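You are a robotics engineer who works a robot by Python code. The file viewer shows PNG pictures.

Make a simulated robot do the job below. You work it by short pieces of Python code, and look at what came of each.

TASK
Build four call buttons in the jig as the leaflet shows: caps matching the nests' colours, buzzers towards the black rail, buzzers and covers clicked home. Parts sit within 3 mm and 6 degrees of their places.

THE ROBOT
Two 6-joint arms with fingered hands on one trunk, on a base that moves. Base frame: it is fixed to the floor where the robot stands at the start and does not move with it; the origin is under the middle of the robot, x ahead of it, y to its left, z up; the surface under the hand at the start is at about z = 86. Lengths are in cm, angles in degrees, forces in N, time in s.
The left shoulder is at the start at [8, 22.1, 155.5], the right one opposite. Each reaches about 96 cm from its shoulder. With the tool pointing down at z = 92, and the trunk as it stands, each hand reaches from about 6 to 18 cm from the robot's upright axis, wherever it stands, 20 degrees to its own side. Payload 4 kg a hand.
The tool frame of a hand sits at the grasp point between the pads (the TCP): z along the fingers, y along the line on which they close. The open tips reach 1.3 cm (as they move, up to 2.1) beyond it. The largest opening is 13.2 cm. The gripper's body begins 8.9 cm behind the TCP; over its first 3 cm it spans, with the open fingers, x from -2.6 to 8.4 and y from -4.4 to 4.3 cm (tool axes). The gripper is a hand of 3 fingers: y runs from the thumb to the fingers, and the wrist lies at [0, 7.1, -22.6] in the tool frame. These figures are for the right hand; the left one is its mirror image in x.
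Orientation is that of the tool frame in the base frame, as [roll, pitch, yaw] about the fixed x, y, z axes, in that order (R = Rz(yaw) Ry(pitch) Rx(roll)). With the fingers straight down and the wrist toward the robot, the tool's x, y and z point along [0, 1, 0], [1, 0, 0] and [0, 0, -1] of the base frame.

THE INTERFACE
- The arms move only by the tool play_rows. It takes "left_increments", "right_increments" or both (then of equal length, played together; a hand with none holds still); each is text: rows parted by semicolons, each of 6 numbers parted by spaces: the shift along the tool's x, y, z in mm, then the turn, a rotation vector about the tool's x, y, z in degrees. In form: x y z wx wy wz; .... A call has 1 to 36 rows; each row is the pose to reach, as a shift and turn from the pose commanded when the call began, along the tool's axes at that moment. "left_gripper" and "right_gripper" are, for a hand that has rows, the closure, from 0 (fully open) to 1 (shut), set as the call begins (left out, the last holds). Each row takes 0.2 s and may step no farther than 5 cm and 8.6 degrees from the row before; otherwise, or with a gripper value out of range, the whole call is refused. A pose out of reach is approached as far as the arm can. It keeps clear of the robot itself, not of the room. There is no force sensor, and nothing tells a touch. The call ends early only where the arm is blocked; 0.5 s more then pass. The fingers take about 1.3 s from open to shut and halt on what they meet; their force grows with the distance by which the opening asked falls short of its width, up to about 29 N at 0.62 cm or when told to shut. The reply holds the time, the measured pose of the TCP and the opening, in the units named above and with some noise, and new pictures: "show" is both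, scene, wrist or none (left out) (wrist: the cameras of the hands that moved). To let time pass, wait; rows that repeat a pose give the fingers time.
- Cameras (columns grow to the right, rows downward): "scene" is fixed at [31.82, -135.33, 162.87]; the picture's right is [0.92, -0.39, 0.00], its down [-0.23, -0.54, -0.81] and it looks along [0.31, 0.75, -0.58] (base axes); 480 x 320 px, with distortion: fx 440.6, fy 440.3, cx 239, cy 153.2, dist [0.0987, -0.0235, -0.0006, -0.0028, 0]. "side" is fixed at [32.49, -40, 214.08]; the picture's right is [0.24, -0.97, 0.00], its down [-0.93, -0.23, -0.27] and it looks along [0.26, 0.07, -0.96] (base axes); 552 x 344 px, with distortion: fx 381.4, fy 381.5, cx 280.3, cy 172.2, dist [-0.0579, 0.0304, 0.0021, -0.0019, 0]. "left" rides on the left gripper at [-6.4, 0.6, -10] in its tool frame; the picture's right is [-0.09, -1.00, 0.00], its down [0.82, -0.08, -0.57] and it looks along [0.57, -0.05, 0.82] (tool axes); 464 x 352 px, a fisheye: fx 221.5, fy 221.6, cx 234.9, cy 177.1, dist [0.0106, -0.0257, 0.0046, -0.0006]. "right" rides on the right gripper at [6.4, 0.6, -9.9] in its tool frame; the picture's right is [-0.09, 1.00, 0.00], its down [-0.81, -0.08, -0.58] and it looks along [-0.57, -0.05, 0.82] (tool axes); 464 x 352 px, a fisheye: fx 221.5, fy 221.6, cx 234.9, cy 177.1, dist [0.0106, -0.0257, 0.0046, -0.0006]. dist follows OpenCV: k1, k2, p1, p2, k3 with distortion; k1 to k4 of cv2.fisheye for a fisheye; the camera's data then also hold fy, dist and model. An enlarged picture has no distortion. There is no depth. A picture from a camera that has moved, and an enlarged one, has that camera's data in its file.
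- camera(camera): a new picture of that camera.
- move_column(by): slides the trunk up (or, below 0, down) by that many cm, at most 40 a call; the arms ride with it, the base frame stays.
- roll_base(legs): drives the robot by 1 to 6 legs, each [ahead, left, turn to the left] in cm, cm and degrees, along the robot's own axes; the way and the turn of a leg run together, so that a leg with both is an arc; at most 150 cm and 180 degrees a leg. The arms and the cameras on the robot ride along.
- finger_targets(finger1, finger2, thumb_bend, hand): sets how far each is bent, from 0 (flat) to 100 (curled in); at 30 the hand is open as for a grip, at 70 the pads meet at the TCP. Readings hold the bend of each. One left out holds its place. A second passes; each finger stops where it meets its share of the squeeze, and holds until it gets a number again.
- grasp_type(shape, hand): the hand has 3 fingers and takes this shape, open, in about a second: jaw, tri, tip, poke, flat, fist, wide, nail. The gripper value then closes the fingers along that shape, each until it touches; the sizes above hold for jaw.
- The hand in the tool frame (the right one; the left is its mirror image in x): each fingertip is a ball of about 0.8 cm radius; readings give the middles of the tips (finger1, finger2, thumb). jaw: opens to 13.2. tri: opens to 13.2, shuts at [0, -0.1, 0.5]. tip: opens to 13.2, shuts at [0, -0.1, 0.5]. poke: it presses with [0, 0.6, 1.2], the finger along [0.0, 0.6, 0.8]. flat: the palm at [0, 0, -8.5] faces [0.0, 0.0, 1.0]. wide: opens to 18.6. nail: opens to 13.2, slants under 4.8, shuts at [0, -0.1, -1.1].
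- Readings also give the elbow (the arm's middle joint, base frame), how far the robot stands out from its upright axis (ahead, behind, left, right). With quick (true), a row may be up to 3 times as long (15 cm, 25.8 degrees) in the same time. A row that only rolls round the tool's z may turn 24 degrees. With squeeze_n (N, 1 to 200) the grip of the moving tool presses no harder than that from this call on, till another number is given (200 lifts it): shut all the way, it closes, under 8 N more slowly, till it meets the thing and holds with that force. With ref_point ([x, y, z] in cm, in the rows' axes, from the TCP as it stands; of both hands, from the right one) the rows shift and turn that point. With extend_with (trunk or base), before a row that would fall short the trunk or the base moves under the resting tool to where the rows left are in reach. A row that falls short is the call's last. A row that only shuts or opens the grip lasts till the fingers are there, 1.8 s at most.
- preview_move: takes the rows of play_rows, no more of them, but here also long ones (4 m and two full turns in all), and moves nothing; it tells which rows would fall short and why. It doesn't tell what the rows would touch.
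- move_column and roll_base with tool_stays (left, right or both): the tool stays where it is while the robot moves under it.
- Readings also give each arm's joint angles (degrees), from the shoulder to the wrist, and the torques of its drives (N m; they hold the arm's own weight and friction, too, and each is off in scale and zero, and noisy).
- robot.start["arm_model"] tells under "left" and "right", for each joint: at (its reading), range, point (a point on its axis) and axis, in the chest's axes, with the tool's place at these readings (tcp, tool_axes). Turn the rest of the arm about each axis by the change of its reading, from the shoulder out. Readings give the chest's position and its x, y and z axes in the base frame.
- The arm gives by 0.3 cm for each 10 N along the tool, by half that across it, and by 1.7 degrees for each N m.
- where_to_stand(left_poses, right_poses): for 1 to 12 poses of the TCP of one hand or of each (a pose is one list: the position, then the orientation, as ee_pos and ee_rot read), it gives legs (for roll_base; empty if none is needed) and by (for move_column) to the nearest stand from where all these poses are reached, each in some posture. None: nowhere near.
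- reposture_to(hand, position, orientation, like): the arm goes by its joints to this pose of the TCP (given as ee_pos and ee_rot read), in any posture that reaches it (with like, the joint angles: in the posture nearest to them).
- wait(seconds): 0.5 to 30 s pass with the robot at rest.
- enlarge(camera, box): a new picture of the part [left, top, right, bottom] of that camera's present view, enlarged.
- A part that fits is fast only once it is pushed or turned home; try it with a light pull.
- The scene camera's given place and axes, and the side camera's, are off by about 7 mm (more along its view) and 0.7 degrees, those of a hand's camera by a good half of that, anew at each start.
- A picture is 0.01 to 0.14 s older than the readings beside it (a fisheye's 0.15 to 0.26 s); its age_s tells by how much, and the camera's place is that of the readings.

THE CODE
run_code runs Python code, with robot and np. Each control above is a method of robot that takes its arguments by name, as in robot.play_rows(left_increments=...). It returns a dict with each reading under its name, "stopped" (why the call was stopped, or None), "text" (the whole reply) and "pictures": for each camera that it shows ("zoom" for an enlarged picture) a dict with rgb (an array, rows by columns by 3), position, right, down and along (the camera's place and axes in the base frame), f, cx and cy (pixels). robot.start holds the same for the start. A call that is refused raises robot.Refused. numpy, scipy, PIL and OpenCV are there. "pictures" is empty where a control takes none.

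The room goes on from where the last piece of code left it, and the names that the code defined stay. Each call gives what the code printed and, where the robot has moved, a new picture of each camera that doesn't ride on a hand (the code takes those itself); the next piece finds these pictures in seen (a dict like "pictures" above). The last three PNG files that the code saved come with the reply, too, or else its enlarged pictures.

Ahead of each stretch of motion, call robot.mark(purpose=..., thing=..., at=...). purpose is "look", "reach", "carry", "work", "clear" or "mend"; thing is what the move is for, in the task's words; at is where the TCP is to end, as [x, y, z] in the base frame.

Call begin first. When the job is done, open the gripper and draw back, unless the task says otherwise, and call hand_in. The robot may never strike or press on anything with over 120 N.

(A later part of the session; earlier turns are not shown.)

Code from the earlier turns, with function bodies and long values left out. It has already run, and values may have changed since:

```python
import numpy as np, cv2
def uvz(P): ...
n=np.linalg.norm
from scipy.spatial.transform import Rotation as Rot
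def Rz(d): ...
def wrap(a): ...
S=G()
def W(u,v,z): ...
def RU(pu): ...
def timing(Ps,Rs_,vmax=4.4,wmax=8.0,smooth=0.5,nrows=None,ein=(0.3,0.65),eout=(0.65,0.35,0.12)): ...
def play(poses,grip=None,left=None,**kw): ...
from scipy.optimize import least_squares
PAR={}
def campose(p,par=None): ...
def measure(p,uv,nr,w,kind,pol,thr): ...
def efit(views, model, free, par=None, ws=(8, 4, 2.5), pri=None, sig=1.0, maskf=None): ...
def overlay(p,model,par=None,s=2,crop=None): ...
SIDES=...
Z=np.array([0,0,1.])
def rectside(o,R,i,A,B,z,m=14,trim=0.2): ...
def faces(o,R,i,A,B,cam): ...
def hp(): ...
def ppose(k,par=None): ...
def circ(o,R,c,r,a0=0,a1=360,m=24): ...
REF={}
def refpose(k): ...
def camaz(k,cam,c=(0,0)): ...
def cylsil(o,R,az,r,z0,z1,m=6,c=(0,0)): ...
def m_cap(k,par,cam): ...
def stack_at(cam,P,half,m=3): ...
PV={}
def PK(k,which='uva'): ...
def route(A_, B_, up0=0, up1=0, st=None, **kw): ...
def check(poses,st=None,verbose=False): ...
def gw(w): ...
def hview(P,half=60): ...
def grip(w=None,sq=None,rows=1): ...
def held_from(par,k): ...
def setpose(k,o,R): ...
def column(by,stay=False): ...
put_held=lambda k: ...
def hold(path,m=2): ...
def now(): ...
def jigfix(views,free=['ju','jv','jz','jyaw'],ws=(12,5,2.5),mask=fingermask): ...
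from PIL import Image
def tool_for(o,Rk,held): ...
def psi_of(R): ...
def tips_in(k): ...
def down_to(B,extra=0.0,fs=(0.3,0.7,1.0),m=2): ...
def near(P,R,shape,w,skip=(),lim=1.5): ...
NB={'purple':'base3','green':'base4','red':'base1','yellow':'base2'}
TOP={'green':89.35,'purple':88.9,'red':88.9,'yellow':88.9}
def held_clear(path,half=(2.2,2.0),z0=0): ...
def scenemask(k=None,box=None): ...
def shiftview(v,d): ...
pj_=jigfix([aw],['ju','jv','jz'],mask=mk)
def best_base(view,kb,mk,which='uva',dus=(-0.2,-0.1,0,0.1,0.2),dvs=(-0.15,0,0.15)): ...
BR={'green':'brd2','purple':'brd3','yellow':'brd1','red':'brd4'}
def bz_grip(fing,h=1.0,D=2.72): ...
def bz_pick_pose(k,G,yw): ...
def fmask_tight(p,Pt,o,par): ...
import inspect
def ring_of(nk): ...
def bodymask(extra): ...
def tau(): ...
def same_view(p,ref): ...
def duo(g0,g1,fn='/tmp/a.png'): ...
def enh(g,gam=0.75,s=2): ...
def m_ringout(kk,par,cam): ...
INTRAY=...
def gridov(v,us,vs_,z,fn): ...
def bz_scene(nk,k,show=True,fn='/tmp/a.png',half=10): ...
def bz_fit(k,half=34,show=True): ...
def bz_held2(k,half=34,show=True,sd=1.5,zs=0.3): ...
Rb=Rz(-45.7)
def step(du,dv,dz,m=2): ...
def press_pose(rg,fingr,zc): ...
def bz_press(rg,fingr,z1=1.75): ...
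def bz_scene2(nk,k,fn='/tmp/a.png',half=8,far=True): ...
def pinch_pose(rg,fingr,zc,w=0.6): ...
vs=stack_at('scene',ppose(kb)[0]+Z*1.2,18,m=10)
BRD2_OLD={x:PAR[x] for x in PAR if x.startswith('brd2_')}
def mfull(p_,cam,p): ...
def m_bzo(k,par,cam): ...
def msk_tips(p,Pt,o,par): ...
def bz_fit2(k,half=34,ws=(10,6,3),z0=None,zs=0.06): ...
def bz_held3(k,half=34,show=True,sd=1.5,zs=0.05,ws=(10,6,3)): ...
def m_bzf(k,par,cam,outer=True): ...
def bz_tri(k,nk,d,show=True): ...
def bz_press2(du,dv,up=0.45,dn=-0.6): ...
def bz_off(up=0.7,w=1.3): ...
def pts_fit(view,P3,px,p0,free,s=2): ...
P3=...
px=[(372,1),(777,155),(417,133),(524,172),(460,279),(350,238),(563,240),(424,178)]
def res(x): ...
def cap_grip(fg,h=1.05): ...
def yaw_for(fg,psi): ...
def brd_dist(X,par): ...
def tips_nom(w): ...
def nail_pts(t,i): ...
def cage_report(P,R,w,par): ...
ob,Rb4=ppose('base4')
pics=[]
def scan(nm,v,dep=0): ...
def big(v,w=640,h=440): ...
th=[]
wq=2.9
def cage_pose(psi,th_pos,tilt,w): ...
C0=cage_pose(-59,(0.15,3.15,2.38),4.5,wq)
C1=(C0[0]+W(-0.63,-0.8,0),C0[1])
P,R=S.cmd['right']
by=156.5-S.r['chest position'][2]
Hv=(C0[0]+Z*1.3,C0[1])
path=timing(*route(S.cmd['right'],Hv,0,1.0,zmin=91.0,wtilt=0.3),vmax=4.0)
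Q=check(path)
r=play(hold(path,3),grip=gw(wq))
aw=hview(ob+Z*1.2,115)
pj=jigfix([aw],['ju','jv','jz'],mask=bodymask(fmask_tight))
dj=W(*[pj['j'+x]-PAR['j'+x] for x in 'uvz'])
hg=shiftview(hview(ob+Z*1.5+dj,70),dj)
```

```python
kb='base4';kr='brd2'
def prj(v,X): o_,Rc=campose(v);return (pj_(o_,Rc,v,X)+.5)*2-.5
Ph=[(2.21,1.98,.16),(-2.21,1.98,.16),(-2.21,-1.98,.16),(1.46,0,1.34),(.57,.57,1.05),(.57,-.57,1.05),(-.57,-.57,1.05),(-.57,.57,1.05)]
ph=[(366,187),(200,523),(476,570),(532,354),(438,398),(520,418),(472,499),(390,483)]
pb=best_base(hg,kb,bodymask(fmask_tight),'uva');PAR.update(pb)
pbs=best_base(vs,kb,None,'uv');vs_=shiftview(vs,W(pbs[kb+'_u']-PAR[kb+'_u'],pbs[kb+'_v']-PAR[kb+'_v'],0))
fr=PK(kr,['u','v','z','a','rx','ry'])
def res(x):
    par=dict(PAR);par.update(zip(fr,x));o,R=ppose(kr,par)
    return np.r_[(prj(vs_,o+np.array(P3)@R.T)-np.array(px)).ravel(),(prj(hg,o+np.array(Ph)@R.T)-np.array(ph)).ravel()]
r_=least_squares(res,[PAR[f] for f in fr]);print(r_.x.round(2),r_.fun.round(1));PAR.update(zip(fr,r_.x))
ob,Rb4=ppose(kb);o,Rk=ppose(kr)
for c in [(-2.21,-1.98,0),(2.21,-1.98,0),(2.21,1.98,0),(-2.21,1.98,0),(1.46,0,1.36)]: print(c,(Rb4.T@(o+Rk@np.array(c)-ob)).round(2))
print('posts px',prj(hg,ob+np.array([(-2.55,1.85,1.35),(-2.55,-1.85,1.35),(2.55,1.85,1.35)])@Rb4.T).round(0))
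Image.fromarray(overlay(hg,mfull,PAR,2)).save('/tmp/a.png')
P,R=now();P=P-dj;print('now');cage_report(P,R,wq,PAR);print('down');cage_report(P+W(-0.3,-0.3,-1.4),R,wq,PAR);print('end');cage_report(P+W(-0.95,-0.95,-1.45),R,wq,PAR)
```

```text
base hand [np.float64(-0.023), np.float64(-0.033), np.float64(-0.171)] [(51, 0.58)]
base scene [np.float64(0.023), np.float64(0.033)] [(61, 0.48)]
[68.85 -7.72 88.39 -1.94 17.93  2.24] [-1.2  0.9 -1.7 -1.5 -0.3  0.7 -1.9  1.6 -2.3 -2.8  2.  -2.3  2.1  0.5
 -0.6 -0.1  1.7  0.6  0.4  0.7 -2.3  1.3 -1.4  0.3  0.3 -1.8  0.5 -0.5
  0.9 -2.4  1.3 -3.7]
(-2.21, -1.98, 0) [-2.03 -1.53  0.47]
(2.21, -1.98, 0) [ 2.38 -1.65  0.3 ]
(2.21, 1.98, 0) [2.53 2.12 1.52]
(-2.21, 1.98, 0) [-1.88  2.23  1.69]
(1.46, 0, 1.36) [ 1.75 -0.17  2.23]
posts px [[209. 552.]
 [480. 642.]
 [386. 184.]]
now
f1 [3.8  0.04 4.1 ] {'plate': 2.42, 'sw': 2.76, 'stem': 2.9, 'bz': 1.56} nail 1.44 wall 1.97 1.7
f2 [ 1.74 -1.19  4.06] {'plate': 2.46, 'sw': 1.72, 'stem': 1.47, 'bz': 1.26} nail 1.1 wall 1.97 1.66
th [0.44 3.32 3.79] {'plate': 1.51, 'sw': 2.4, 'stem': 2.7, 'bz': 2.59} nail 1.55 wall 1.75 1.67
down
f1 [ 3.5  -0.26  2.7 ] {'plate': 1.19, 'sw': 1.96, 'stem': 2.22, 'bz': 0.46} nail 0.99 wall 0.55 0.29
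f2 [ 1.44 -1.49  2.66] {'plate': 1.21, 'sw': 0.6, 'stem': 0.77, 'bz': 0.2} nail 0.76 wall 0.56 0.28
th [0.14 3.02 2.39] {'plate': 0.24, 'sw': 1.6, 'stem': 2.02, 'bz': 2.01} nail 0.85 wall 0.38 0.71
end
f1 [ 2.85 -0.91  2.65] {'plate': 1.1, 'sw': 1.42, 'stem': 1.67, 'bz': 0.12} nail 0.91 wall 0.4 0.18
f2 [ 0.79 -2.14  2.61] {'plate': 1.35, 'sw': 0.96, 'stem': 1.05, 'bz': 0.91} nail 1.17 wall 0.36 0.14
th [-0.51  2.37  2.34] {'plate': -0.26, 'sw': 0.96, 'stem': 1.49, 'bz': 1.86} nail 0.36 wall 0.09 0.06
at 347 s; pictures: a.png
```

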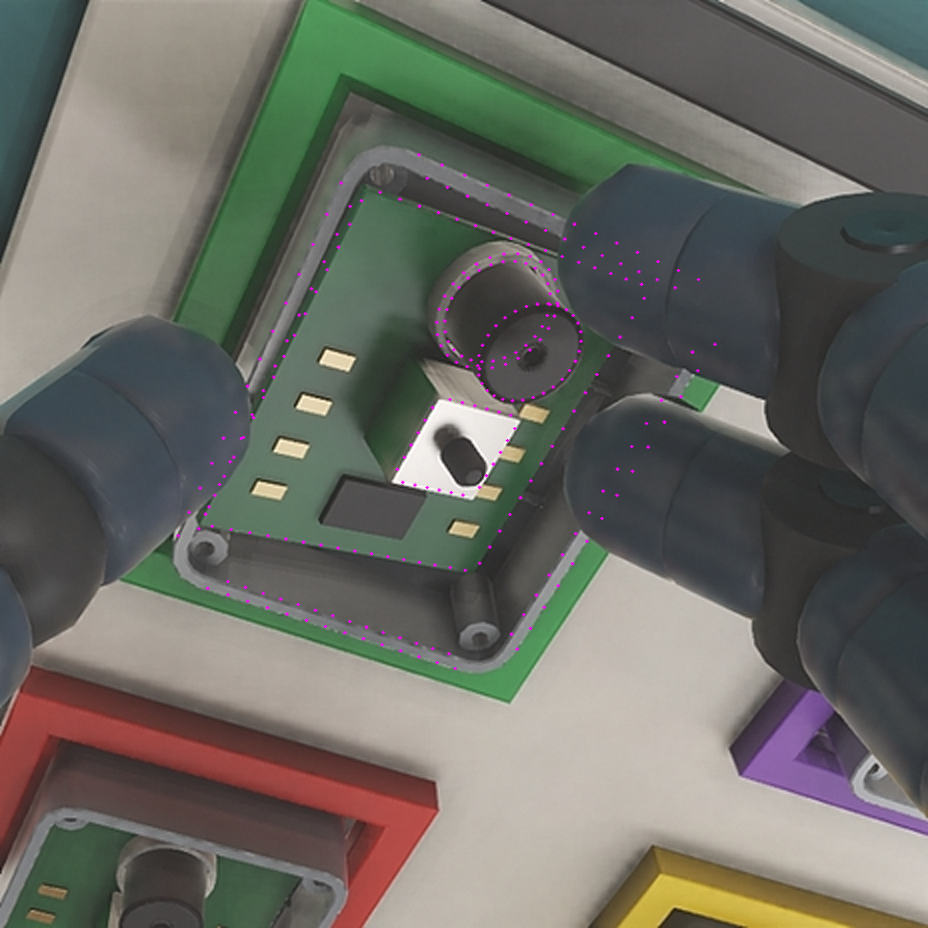

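```python
P,R=S.cmd['right'];D0=W(-0.45,-0.28,-1.4);D1=W(-1.02,-0.95,-1.45)
robot.mark(purpose='mend',thing='board',at=(P+D1).round(1).tolist())
path=[(P+D0*np.array([.5,.5,.25]),R),(P+D0*np.array([.9,.9,.65]),R),(P+D0*np.array([1,1,.95]),R),(P+D0,R)]+[(P+D0+(D1-D0)*f,R) for f in (0.25,0.5,0.75,1.0)]
r=play(hold(path,3));print(tau())
Image.fromarray(enh(hview(ob+Z*1.2+dj,65)['rgb'],0.85)).save('/tmp/a.png')
Image.fromarray(enh(stack_at('scene',ob+Z*1.5,20,m=6)['rgb'],0.9)).save('/tmp/b.png')
```

```text
t 350.4 stop None uvz [69.18 -7.56 90.31] err [ 0.31 -0.09  0.09] [-0.2 -0.  -0.2] w 3.02 chest 156.46 q [-13.3, -27.0, 0.0, 110.0, 34.1, -93.3, 71.0]
[ 1.  -1.6 -0.6  6.  -0.3 -0.4  0.2]
at 350 s; pictures: scene, side, a.png, b.png
```

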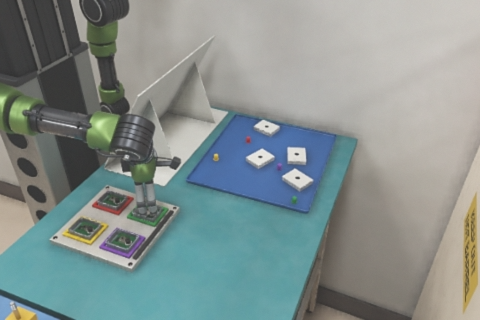

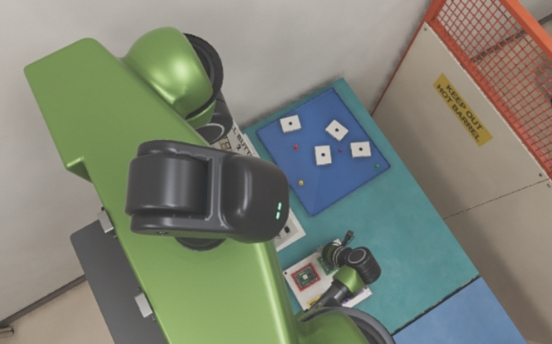

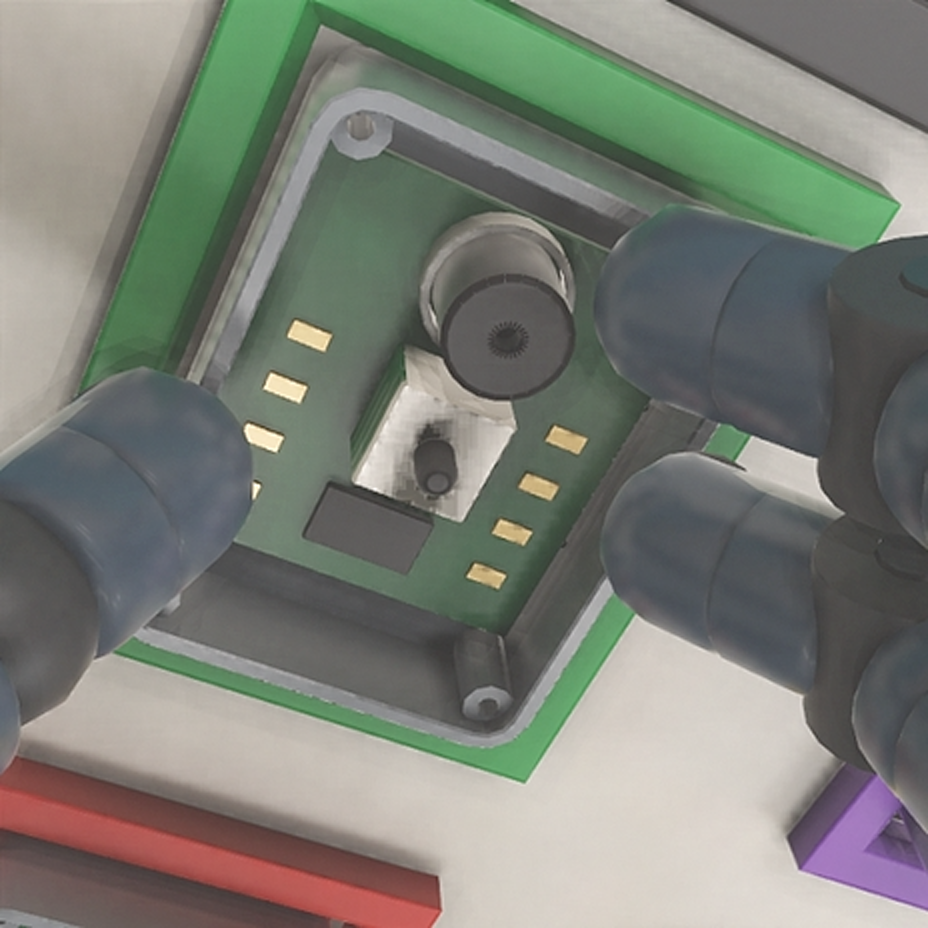

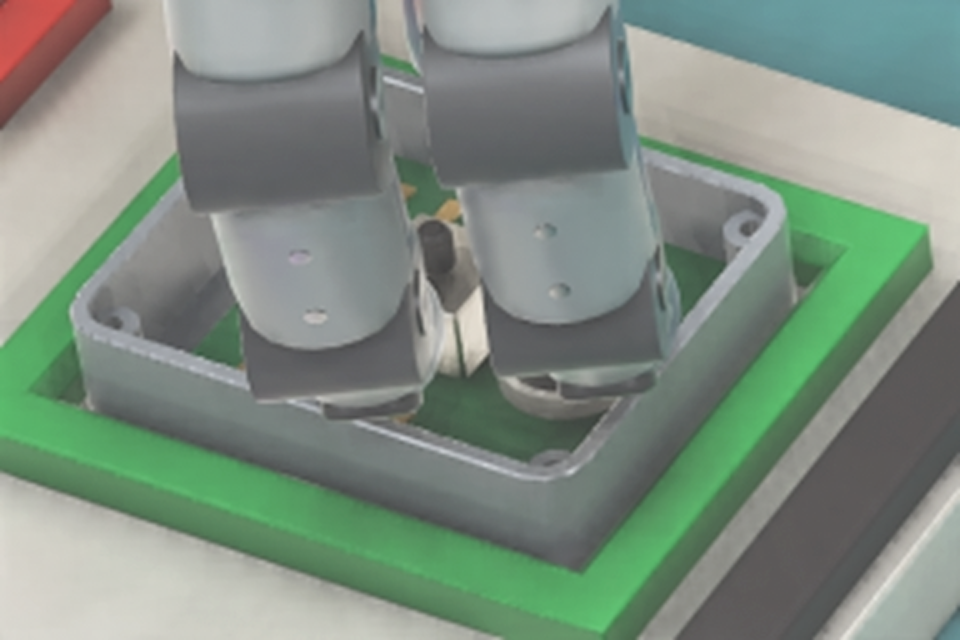

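```python
PAR.update(BRD2_OLD);PAR['brd2_rx']=0;PAR['brd2_ry']=0;TOP['green']=89.35
k='green';PAR['green_u']-=0.15;PAR['green_v']-=0.15;PAR['green_a']=0
G=cap_grip(1);ywk=yaw_for(1,-90);Bk=bz_pick_pose(k,G,ywk);Hv=(Bk[0]+Z*1.8,Bk[1]);print(psi_of(Bk[1]),near(*Bk,'jaw',1.4,(k,)))
path=timing(*route(S.cmd['right'],Hv,1.8,1.2,zmin=90.6),vmax=4.2,ein=(0.2,0.5));Q=check(path);assert Q is not None
print([near(*p,'jaw',1.4,(k,),1.0) for p in path[-7:]])
robot.mark(purpose='reach',thing='green cap',at=Bk[0].round(1).tolist())
r=play(path[:3]);r=play(hold(path[3:],3),grip=gw(1.4))
a=hview(ppose(k)[0]+Z*0.8,40);Image.fromarray(overlay(a,lambda p_,cam,p:m_cap(k,p_,cam),PAR,2)).save('/tmp/a.png')
_=bz_scene2('green','bz1','/tmp/b.png',half=14)
```

```text
-91.05581624602353 {}
13 rows; leaflet 10.0 wall 31.1 self 6.2 jmargin 18.2 J4min 54 low 87.3 tilt 4 dq 9
[{}, {}, {}, {}, {}, {}, {}]
t 352.1 stop None uvz [73.71 -4.49 93.79] err [0.56 0.08 0.2 ] [-0.2  0.1  0.2] w 2.9 chest 156.53 q [-15.7, -20.2, 0.0, 111.0, 37.2, -96.7, 81.2]
t 355.7 stop None uvz [98.93 11.48 89.79] err [0.2  0.01 0.05] [0.1 0.  0. ] w 1.33 chest 156.48 q [-25.5, 23.8, 0.0, 53.7, 37.6, -63.2, 103.0]
green ring [np.float64(0.019), np.float64(0.015)] [(44, 0.11)]
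at 356 s; pictures: scene, side, a.png, b.png
```

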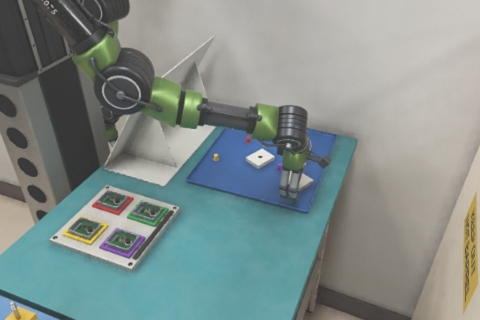

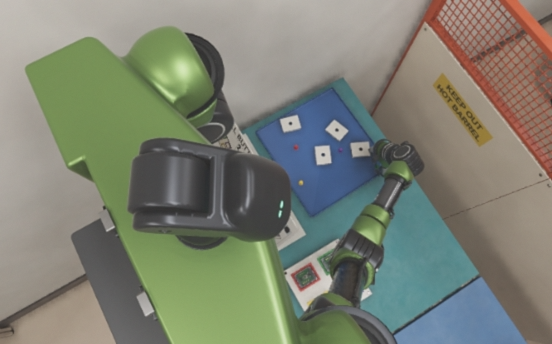

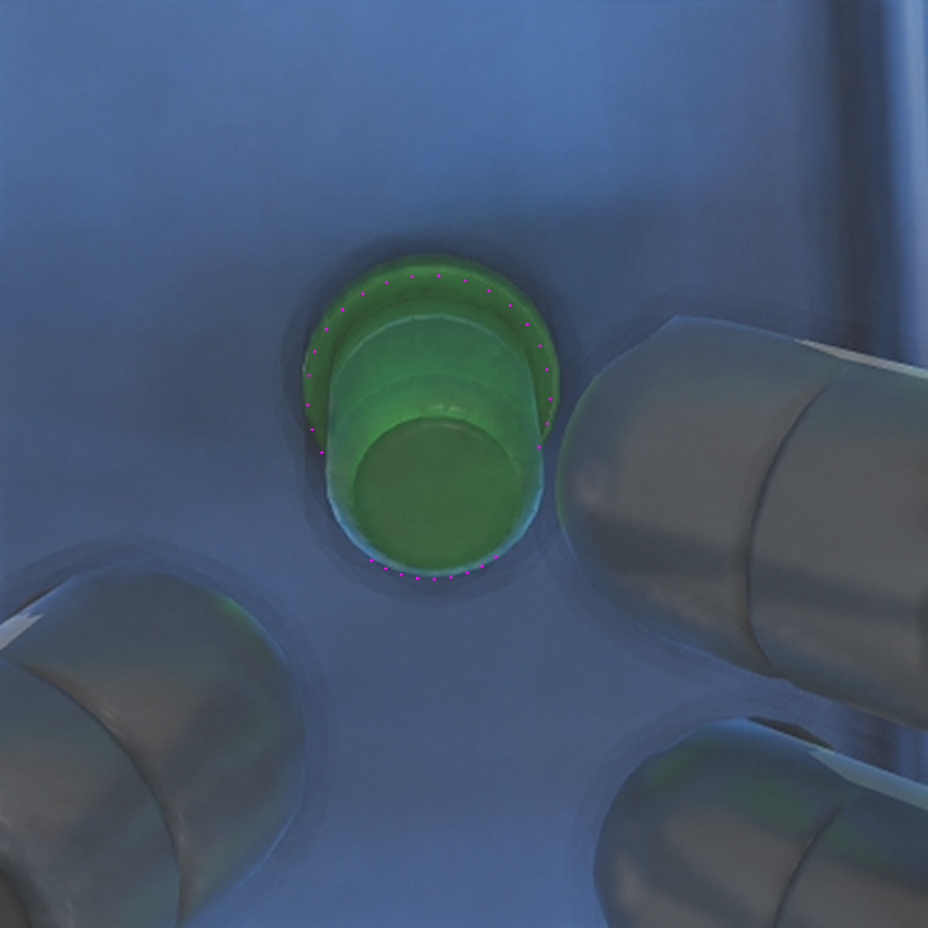

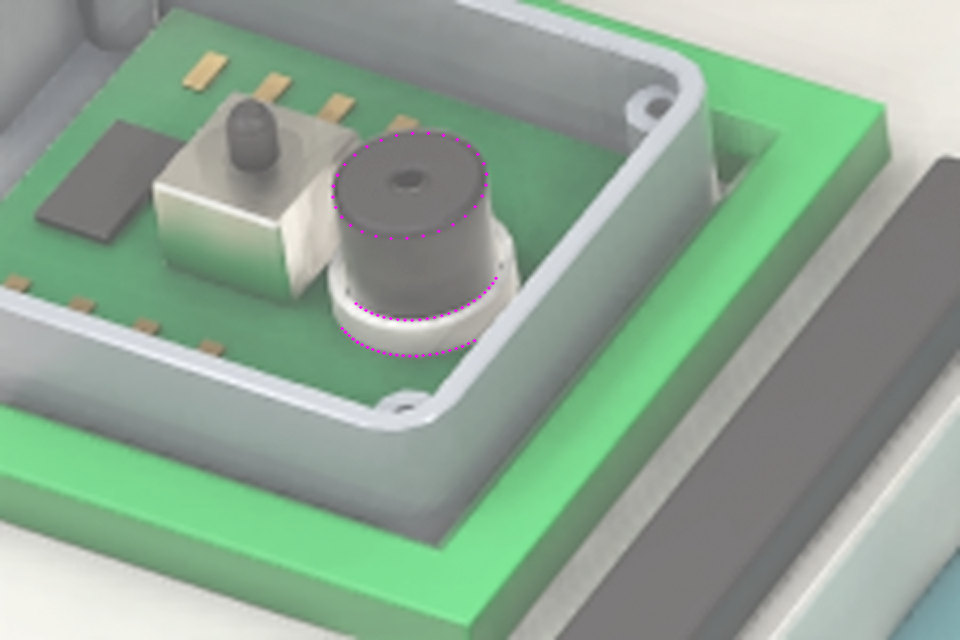

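```python
PAR['brd2_u']+=0.019;PAR['brd2_v']+=0.015;setpose('bz1',ring_of('green')+Z*0.52,Rb)
PAR.setdefault('krr',0.2);PAR['kfh']=0.13
def m_cap2(k,par,cam):
    o,R=ppose(k,par);az,sl=camaz(k,cam);o0,R0_=refpose(k)
    E=[circ(o,R,(0,0,0.01),par['kf'],az-85,az+85,36),circ(o,R,(0,0,par['kfh']),par['kf'],az+92,az+112,4),circ(o,R,(0,0,par['kfh']),par['kf'],az-112,az-92,4)]
    E+=cylsil(o,R,az,par['kr'],0.35+0.5/max(sl,0.3)*0.5,par['kh']-par['krr'])
    # outline of the rounded top
    rr=par['krr'];c=R0_.T@(cam-(o0+R0_[:,2]*1.4));c/=n(c);ph=np.radians(np.linspace(az+92,az+268,36));e=np.stack([np.cos(ph),np.sin(ph),0*ph],1)
    t=np.arctan2(-(e@c),c[2]);X=e*(par['kr']-rr+rr*np.cos(t))[:,None]+np.array([0,0,1.])*(par['kh']-rr+rr*np.sin(t))[:,None];Pw=o+X@R.T;T=np.gradient(Pw,axis=0);E.append((Pw,T/n(T,axis=1,keepdims=True)))
    return E
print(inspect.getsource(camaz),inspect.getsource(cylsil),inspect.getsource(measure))
ims=[]
for kk in ['red','yellow']:
    v1=stack_at('scene',ppose(kk)[0]+Z*0.8,8,m=10);PAR[kk+'_a']=0;REF[kk]=ppose(kk)
    p1,_=efit([v1],lambda p_,cam,p:m_cap2(kk,p_,cam),PK(kk,'uv'),ws=(16,10));p1,_=efit([v1],lambda p_,cam,p:m_cap2(kk,p_,cam),PK(kk,'uv')+['kf','kr','kh','krr'],par=p1,ws=(8,5,3))
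    print(kk,[round(p1[x],3) for x in PK(kk,'uv')+['kf','kr','kh','krr']],efit.info);ims.append(overlay(v1,lambda p_,cam,p:m_cap2(kk,p_,cam),p1,2)[100:540,240:720]);REF.pop(kk)
Image.fromarray(np.hstack(ims)).save('/tmp/b.png')
```

```text
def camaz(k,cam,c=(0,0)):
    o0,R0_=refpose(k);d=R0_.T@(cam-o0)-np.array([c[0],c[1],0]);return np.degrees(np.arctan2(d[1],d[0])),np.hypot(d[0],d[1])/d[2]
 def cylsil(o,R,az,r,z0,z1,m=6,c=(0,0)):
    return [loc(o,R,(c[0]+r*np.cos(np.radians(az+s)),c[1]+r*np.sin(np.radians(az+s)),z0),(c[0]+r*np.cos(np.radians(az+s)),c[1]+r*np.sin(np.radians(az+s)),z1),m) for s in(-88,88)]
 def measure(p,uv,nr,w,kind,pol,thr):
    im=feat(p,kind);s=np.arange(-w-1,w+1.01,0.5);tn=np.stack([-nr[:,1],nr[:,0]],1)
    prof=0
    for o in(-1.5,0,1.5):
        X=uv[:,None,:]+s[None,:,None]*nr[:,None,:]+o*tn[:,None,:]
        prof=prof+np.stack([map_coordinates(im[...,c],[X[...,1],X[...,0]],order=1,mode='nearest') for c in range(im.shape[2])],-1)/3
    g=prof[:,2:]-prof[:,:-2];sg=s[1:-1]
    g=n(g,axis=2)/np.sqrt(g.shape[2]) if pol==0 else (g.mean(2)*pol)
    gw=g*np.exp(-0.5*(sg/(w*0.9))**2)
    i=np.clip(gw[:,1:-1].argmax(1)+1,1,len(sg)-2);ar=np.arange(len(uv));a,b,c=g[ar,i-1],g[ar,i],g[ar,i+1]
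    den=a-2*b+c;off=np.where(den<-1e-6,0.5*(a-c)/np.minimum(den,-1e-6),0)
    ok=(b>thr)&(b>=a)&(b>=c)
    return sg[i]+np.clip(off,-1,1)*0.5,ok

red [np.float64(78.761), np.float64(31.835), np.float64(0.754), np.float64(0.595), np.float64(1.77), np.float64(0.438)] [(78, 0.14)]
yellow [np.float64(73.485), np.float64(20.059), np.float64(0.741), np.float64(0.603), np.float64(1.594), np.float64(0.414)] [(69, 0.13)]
at 356 s; pictures: b.png
```

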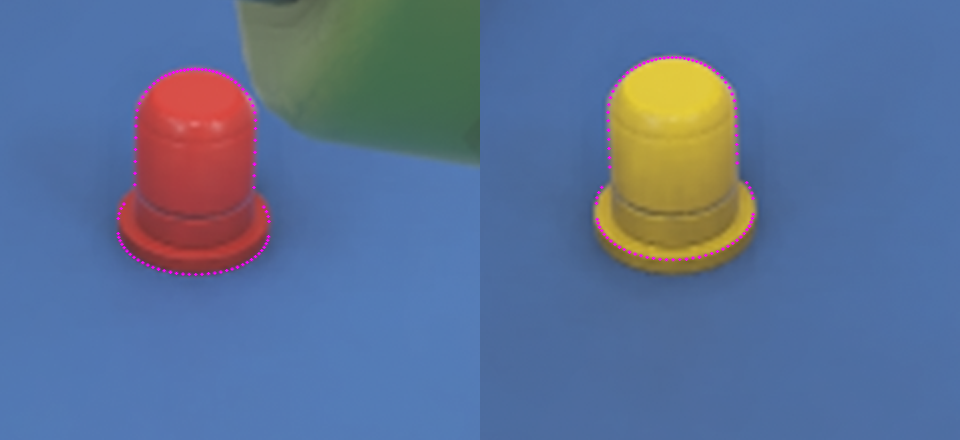

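```python
PAR.update(kf=0.75,kr=0.6,kh=1.75,kfh=0.15,kt=0.42)
def m_cap3(k,par,cam):
    o,R=ppose(k,par);az,sl=camaz(k,cam);o0,R0_=refpose(k)
    E=[circ(o,R,(0,0,0.01),par['kf'],az-85,az+85,40),circ(o,R,(0,0,par['kfh']),par['kf'],az+92,az+125,6),circ(o,R,(0,0,par['kfh']),par['kf'],az-125,az-92,6)]
    E+=cylsil(o,R,az,par['kr'],min(1.1,0.25+0.46/max(sl,0.3)),1.35)
    a_,b_=par['kr']-par['kt'],par['kh']-1.35;c=R0_.T@(cam-(o0+R0_[:,2]*1.4));c/=n(c);ph=np.radians(np.linspace(az+92,az+268,36));e=np.stack([np.cos(ph),np.sin(ph),0*ph],1)
    t=np.arctan2(-(e@c)*b_,c[2]*a_);X=e*(par['kt']+a_*np.cos(t))[:,None]+np.array([0,0,1.])*(1.35+b_*np.sin(t))[:,None];Pw=o+X@R.T;T=np.gradient(Pw,axis=0);E.append((Pw,T/n(T,axis=1,keepdims=True)))
    return E
def cap_fit(k,half=36,ws=(14,8,4),zs=0.06,extra=[],z0=None):
    a=hview(ppose(k)[0]+Z*0.8,half);ze=hp()[0][2]-S.cmd['right'][0][2];z0=z0 or 86.47-ze
    o,Rk=ppose(k);c=campose(a)[0];setpose(k,o+(o-c)*(z0-o[2])/(o[2]-c[2]),Rk)
    REF[k]=ppose(k);mdl=lambda par,cam,p:m_cap3(k,par,cam)
    par,_=efit([a],mdl,PK(k,'uv'),ws=ws,maskf=msk_tips);par,_=efit([a],mdl,PK(k,'uvz')+extra,par=par,ws=(5,3),maskf=msk_tips,pri={k+'_z':(z0,zs)})
    Image.fromarray(overlay(a,mdl,par,2)).save('/tmp/a.png');REF.pop(k);print([round(par[x],3) for x in extra]) if extra else None;PAR.update(par)
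    print(uvz(ppose(k)[0]).round(3),'z0',round(z0,2),efit.info,'tips',tips_in(k),'in tool',held_from(PAR,k)[0].round(2));return a
PAR['green_u']+=0.06
a=cap_fit(k,extra=['kr','kh'])
kk='red';v1=stack_at('scene',ppose(kk)[0]+Z*0.8,8,m=10);REF[kk]=ppose(kk)
p1,_=efit([v1],lambda p_,cam,p:m_cap3(kk,p_,cam),PK(kk,'uv'),ws=(16,10));p1,_=efit([v1],lambda p_,cam,p:m_cap3(kk,p_,cam),PK(kk,'uv')+['kf','kr','kh'],par=p1,ws=(8,5,3))
print(kk,[round(p1[x],3) for x in PK(kk,'uv')+['kf','kr','kh']],efit.info);Image.fromarray(overlay(v1,lambda p_,cam,p:m_cap3(kk,p_,cam),p1,2)[100:540,240:720]).save('/tmp/b.png');REF.pop(kk)
```

```text
[np.float64(0.606), np.float64(1.564)]
[99.478 11.277 86.435] z0 86.38 [(47, 0.19)] tips [[0.43, -1.43, 2.86], [-1.83, -1.45, 2.82], [-0.65, 1.66, 2.86]] in tool [ 0.63 -0.07  3.32]
red [np.float64(78.754), np.float64(31.854), np.float64(0.766), np.float64(0.593), np.float64(1.637)] [(64, 0.15)]
at 356 s; pictures: a.png, b.png
```

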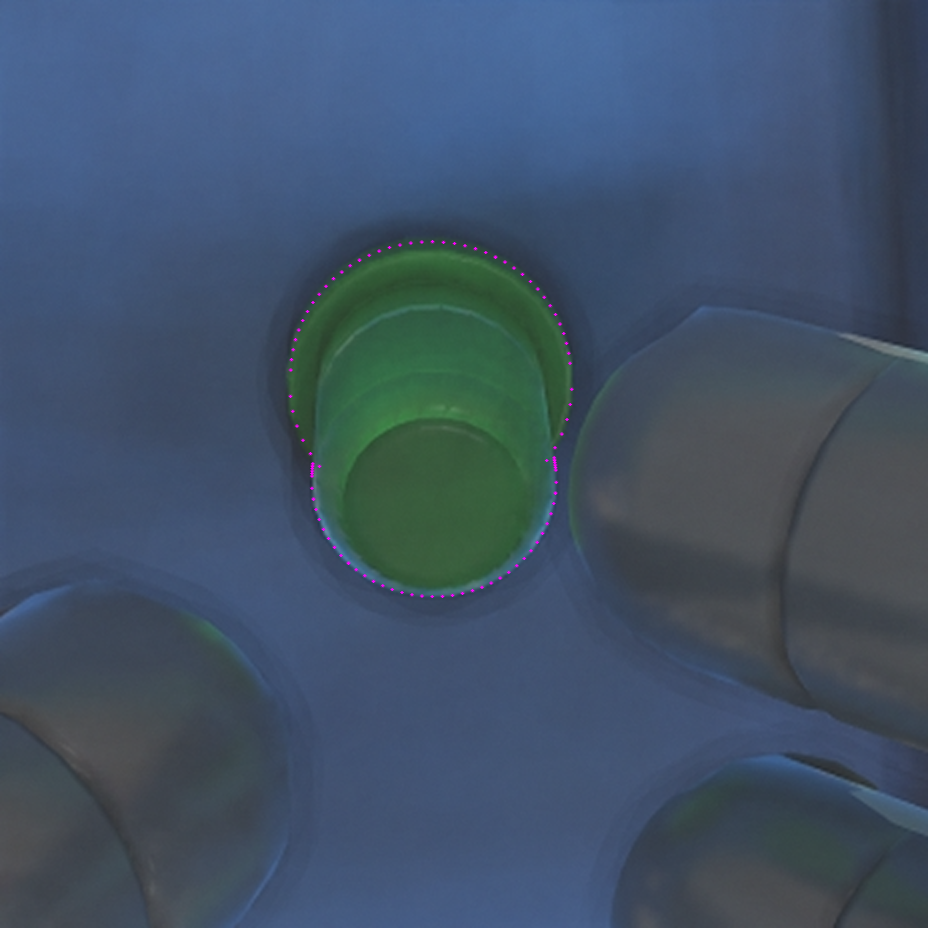

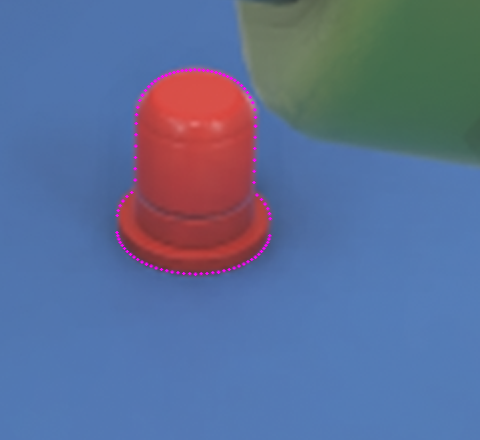

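```python
def cap_grip(fg,h=1.08): return bz_grip(fg,h)
Bk=bz_pick_pose(k,cap_grip(1),ywk)
r=down_to(Bk,extra=0.08,m=3);print(tau());a=cap_fit(k);print(cap_grip(1)[0].round(2))
```

```text
t 357.0 stop None uvz [98.96 11.55 87.89] err [0.24 0.11 0.01] [-0.1  0.1 -0.3] w 1.37 chest 156.49 q [-25.7, 25.8, 0.0, 47.2, 38.6, -59.8, 99.7]
[ 0.8 13.8 -0.4  5.6  0.2  0.   0. ]
[99.53  11.207 86.484] z0 86.46 [(52, 0.22)] tips [[0.46, -1.39, 0.97], [-1.8, -1.43, 0.92], [-0.65, 1.69, 0.92]] in tool [0.64 0.02 1.41]
[ 0.58 -0.04  1.53]
at 357 s; pictures: scene, side, a.png
```

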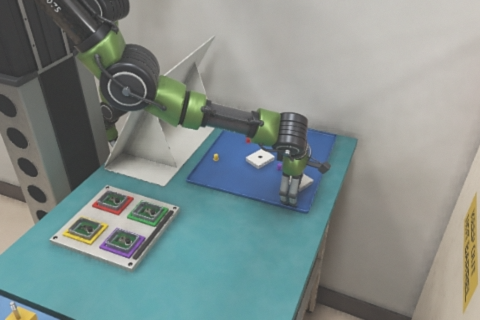

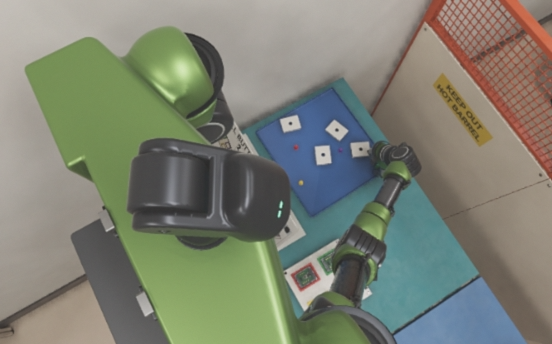

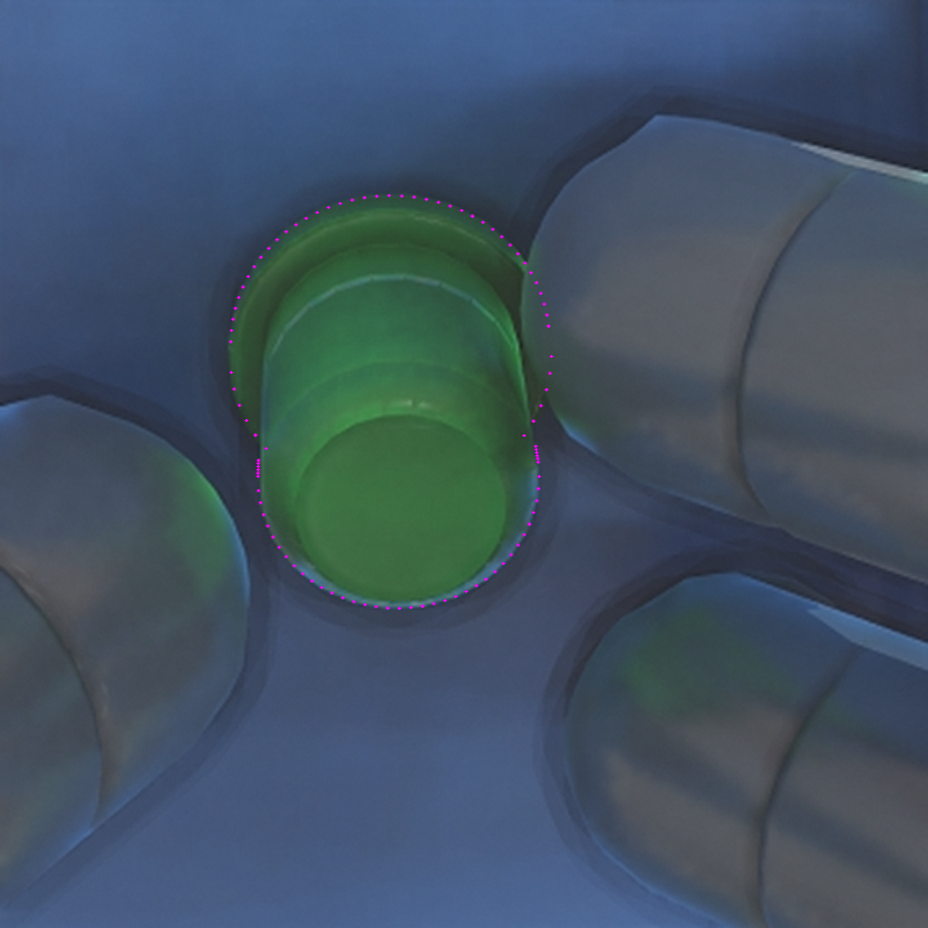

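```python
S.held=held_from(PAR,k)
r=grip(w=0.45,sq=3);print(tau())
def cap_held(k,half=36,show=True,sd=1.5,zs=0.05,ws=(12,6,3)):
    put_held(k);a=hview(ppose(k)[0]+Z*0.8,half);REF[k]=ppose(k);f=PK(k,['u','v','z','rx','ry']);mdl=lambda par,cam,p:m_cap3(k,par,cam)
    par,sd_=efit([a],mdl,f,ws=ws,pri={k+'_rx':(PAR[k+'_rx'],sd),k+'_ry':(PAR[k+'_ry'],sd),k+'_z':(PAR[k+'_z'],zs)},maskf=msk_tips)
    if show: Image.fromarray(overlay(a,mdl,par,2)).save('/tmp/a.png')
    REF.pop(k);PAR.update(par);h0=S.held;S.held=h=held_from(par,k)
    print(efit.info,'held',h[0].round(3),'change',(h[0]-h0[0]).round(3),np.degrees(Rot.from_matrix(h[1]@h0[1].T).as_rotvec()).round(2),'sd z',round(sd_[k+'_z'],3),'tips',tips_in(k))
    return a
aref=cap_held(k,zs=0.03)
def m_bsc(kr,par,cam,stem=True):
    # board features that the scene camera sees well: ring foot, buzzer top, switch top, stem
    o,R=ppose(kr,par);o0,R0_=refpose(kr);e=R0_.T@(cam-o0);az=np.degrees(np.arctan2(e[1],e[0]))
    P,T=circ(o,R,(1.46,0,par['pt']),par['ro'],az-70,az+25,20);E=[(P,T,'grey',5,-np.cross(T,Z))]
    P,T=circ(o,R,(1.46,0,par['rh']),par['ri'],az-60,az+60,20);E.append((P,T,'lum',8,np.cross(T,Z)))
    E.append(circ(o,R,(1.46,0,1.33),0.6,az+130,az+220,14))
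    for i in range(4):
        if faces(o0,R0_,i,0.57,0.57,cam)<0 or True:
            nn=R0_@SIDES[i][0]
            if abs(SIDES[i][0][0]-1)>0.5: E.append((*rectside(o,R,i,par['sw'],par['sw'],par['sh'],10,0.1),'rgb',5))
    if stem: E+=cylsil(o,R,az,par['str_'],1.15,1.4,8)
    return E
def brd_scene(nk,fn='/tmp/b.png',upd_=True,free='uva'):
    kr=BR[nk];vs=stack_at('scene',ppose(kr)[0]+Z*0.9+W(0.5,0,0),10,m=10);REF[kr]=ppose(kr);mdl=lambda p_,cam,p:m_bsc(kr,p_,cam)
    pb,_=efit([vs],mdl,PK(kr,'uv'),ws=(14,8),maskf=scenemask());pb,_=efit([vs],mdl,PK(kr,free),par=pb,ws=(6,4),maskf=scenemask())
    print(nk,[round(pb[x],3) for x in PK(kr,free)],[round(pb[x]-PAR[x],3) for x in PK(kr,free)],efit.info)
    im=overlay(dict(vs,rgb=enh(vs['rgb'],0.8,1)),lambda p_,cam,p:mdl(p_,cam,p)+[circ(*ppose(kr,p_),(0,0,1.54),0.12,m=12)],pb,2);REF.pop(kr);Image.fromarray(im).save(fn)
    if upd_: PAR.update(pb)
    return im
_=brd_scene('green')
```

```text
t 357.8 stop None uvz [99.   11.39 87.93] err [ 0.16 -0.03  0.05] [-0.1  0.2 -0.3] w 1.25 chest 156.48 q [-25.7, 25.8, 0.0, 47.2, 38.6, -59.8, 99.7]
tips [[1.25, 1.14, 0.58], [-1.18, 1.16, 0.47], [-0.04, -1.31, 0.31]]
[ 0.4 14.9 -0.5  5.9  0.1  0.1  0. ]
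[(32, 0.14)] held [ 0.593 -0.07   1.4  ] change [-0.042 -0.091 -0.009] [0.51 0.51 0.03] sd z 0.029 tips [[0.64, -1.17, 0.89], [-1.79, -1.16, 0.98], [-0.63, 1.3, 1.02]]
green [np.float64(68.684), np.float64(-8.008), np.float64(-0.878)] [np.float64(-0.003), np.float64(0.021), np.float64(-1.177)] [(95, 0.3)]
at 358 s; pictures: scene, side, a.png, b.png
```

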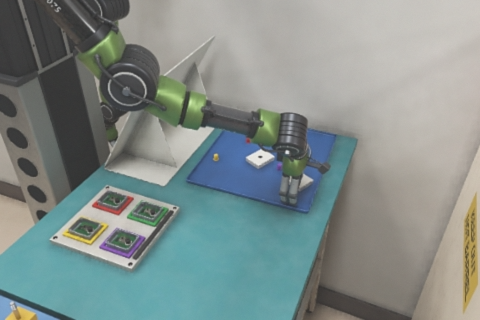

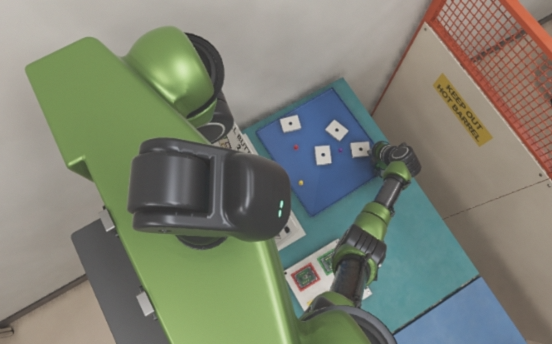

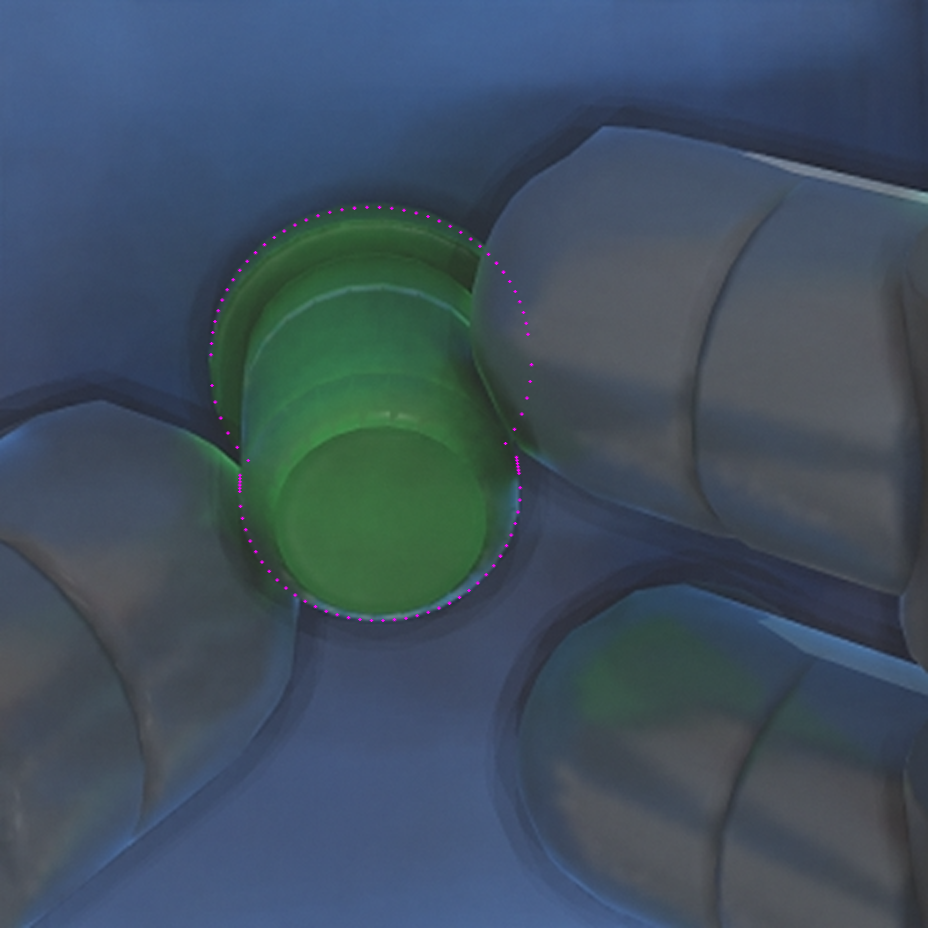

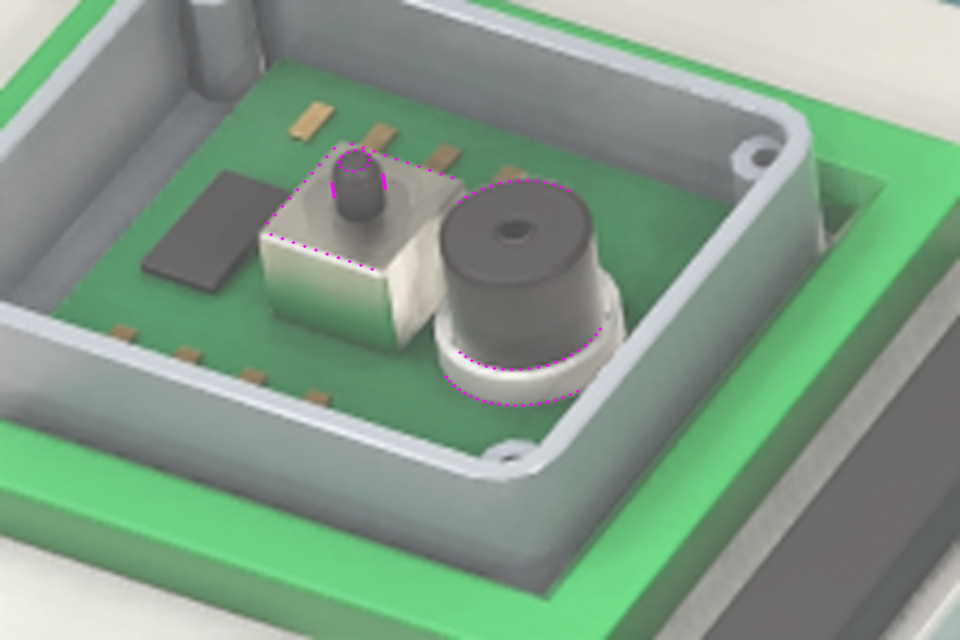

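```python
P,R=S.cmd['right'];robot.mark(purpose='carry',thing='green cap',at=(ppose('brd2')[0]+Z*2.5).round(1).tolist())
r=play(hold([(P+Z*f,R) for f in (0.12,0.24,0.36,0.55)],2));print(tau(),r['right_fingertips'])
a=cap_held(k,zs=0.15,ws=(16,8,4,3))
Image.fromarray(enh(stack_at('scene',ppose(k)[0]+Z*0.8,10,m=6)['rgb'],0.9)).save('/tmp/b.png')
```

```text
t 359.2 stop None uvz [99.11 11.4  88.34] err [ 0.24 -0.1  -0.09] [-0.2  0.2 -0.3] w 0.97 chest 156.48 q [-25.6, 25.4, 0.0, 49.1, 38.0, -60.9, 100.7]
[-0.2 15.4 -0.5  6.9  0.3  0.   0. ] [[1.17, 1.11, 0.49], [-1.19, 1.15, 0.56], [-0.04, -1.31, 0.31]]
[(41, 0.14)] held [ 0.564 -0.12   1.503] change [-0.029 -0.049  0.103] [ 2.46 -1.39 -0.03] sd z 0.09 tips [[0.56, -1.13, 1.15], [-1.8, -1.16, 1.0], [-0.63, 1.3, 1.05]]
at 359 s; pictures: scene, side, a.png, b.png
```

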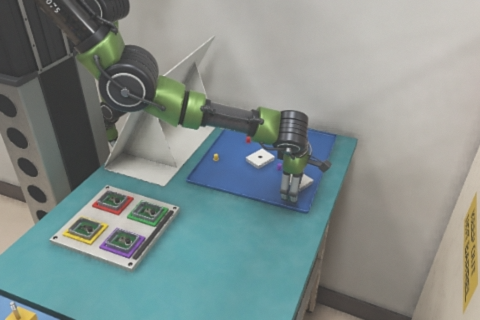

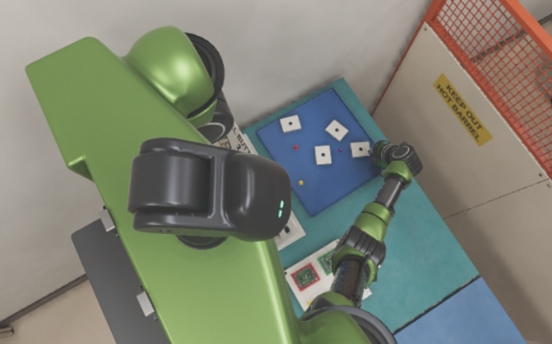

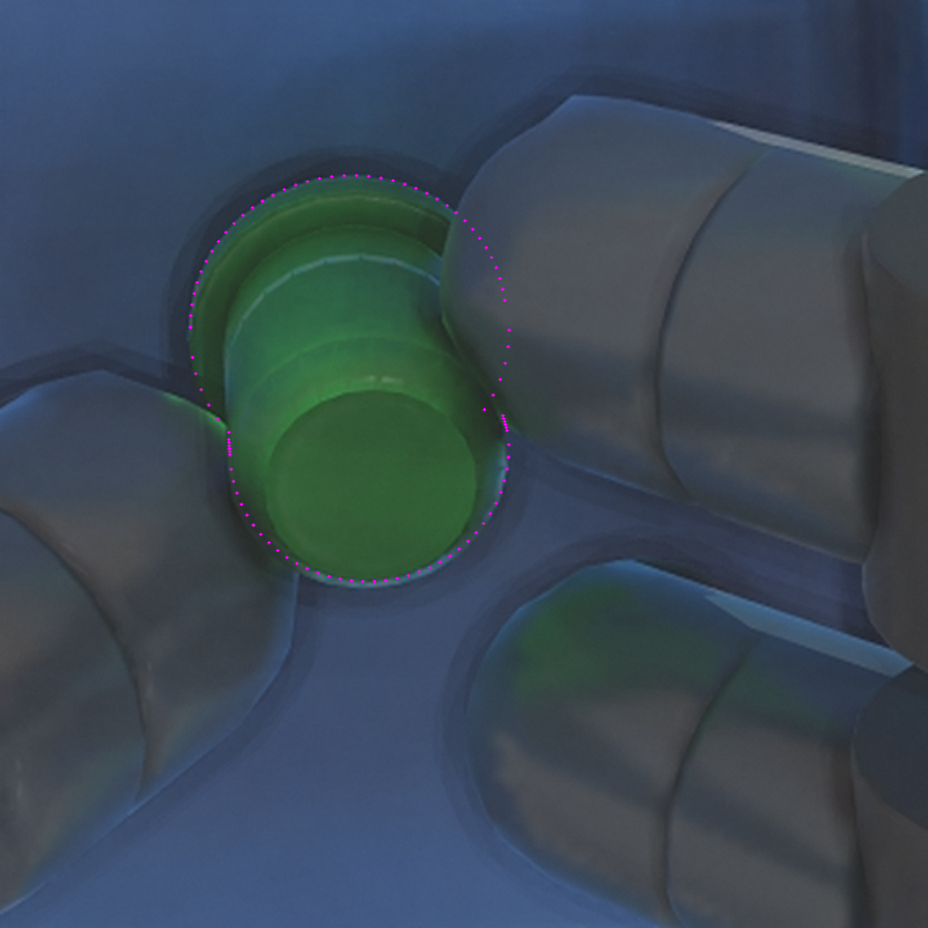

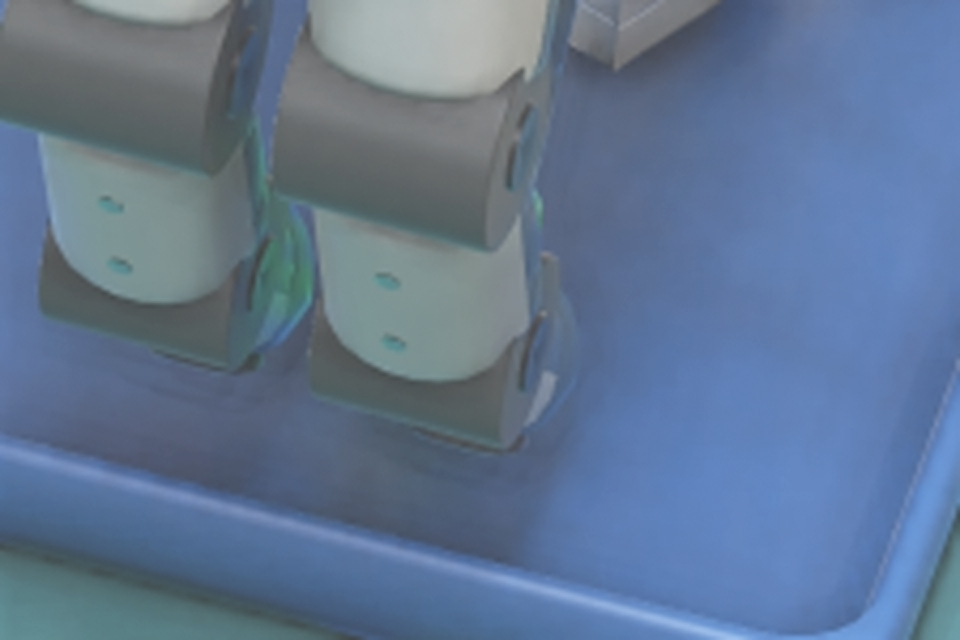

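```python
a=cap_held(k,zs=0.1,ws=(4,3),show=False);aref=a
nk='green';kb=NB[nk]
def stem_of(nk): o=ppose(BR[nk])[0].copy();o[2]=87.39;return o
def upright_for(psi):
    # part orientation (upright) for which the tool has this psi
    R0_=Rz(-45.7)@S.held[1].T;return Rz(wrap(psi-psi_of(R0_)))@Rz(-45.7)
B=tool_for(stem_of(nk)+Z*2.3+W(-0.2,-0.1,0),upright_for(-90),S.held);print(psi_of(B[1]))
path=timing(*route(S.cmd['right'],B,1.8,1.0,zmin=90.6,wtilt=0.6),vmax=3.6,wmax=7.5,ein=(0.15,0.35,0.7),eout=(0.7,0.45,0.25,0.1))
Q=check(path);hc=held_clear(path,(0.75,0.75));print(hc,[near(*p,'jaw',0.8,(k,),1.0) for p in path[:8]])
assert Q is not None and hc[3:-4].min()>1
robot.mark(purpose='carry',thing='green cap',at=(B[0]-Z*0.8).round(1).tolist())
r=play(hold(path,3));print(r['right_fingertips'],tau())
INTRAY.remove(k)
a=cap_held(k,sd=3,zs=0.05,show=True);duo(aref['rgb'],same_view(a,aref),'/tmp/c.png')
Image.fromarray(enh(stack_at('scene',ppose(k)[0]+Z*0.3,12,m=6)['rgb'],0.9)).save('/tmp/b.png')
```

```text
[(49, 0.24)] held [ 0.571 -0.121  1.477] change [ 0.007 -0.002 -0.026] [ 0.3  -0.41 -0.05] sd z 0.071 tips [[0.54, -1.13, 1.13], [-1.81, -1.16, 0.97], [-0.64, 1.31, 1.02]]
-90.00000000000001
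16 rows; leaflet 9.3 wall 31.2 self 6.9 jmargin 30.2 J4min 52 low 86.5 tilt 6 dq 10
[-0.7  0.5  2.3  3.6  3.9  3.8  5.   5.   5.1  3.7  3.9  3.1  2.   1.2
  0.6  0.3] [{}, {}, {}, {}, {}, {}, {}, {}]
t 364.0 stop None uvz [68.14 -7.99 91.16] err [ 0.26 -0.14  0.01] [ 0.1  0.2 -0.3] w 0.79 chest 156.51 q [-16.1, -33.7, 0.0, 115.2, 33.8, -72.2, 97.7]
[[1.17, 1.11, 0.49], [-1.22, 0.94, 0.5], [-0.03, -1.2, 0.26]] [ 0.6 -1.5 -0.4  7.2  0.4  0.  -0. ]
[(45, 0.2)] held [ 0.579 -0.056  1.476] change [ 0.009  0.066 -0.001] [-1.37  1.07  0.06] sd z 0.047 tips [[0.56, -1.09, 1.09], [-1.83, -0.9, 1.01], [-0.62, 1.24, 1.11]]
at 364 s; pictures: scene, side, a.png, c.png, b.png
```

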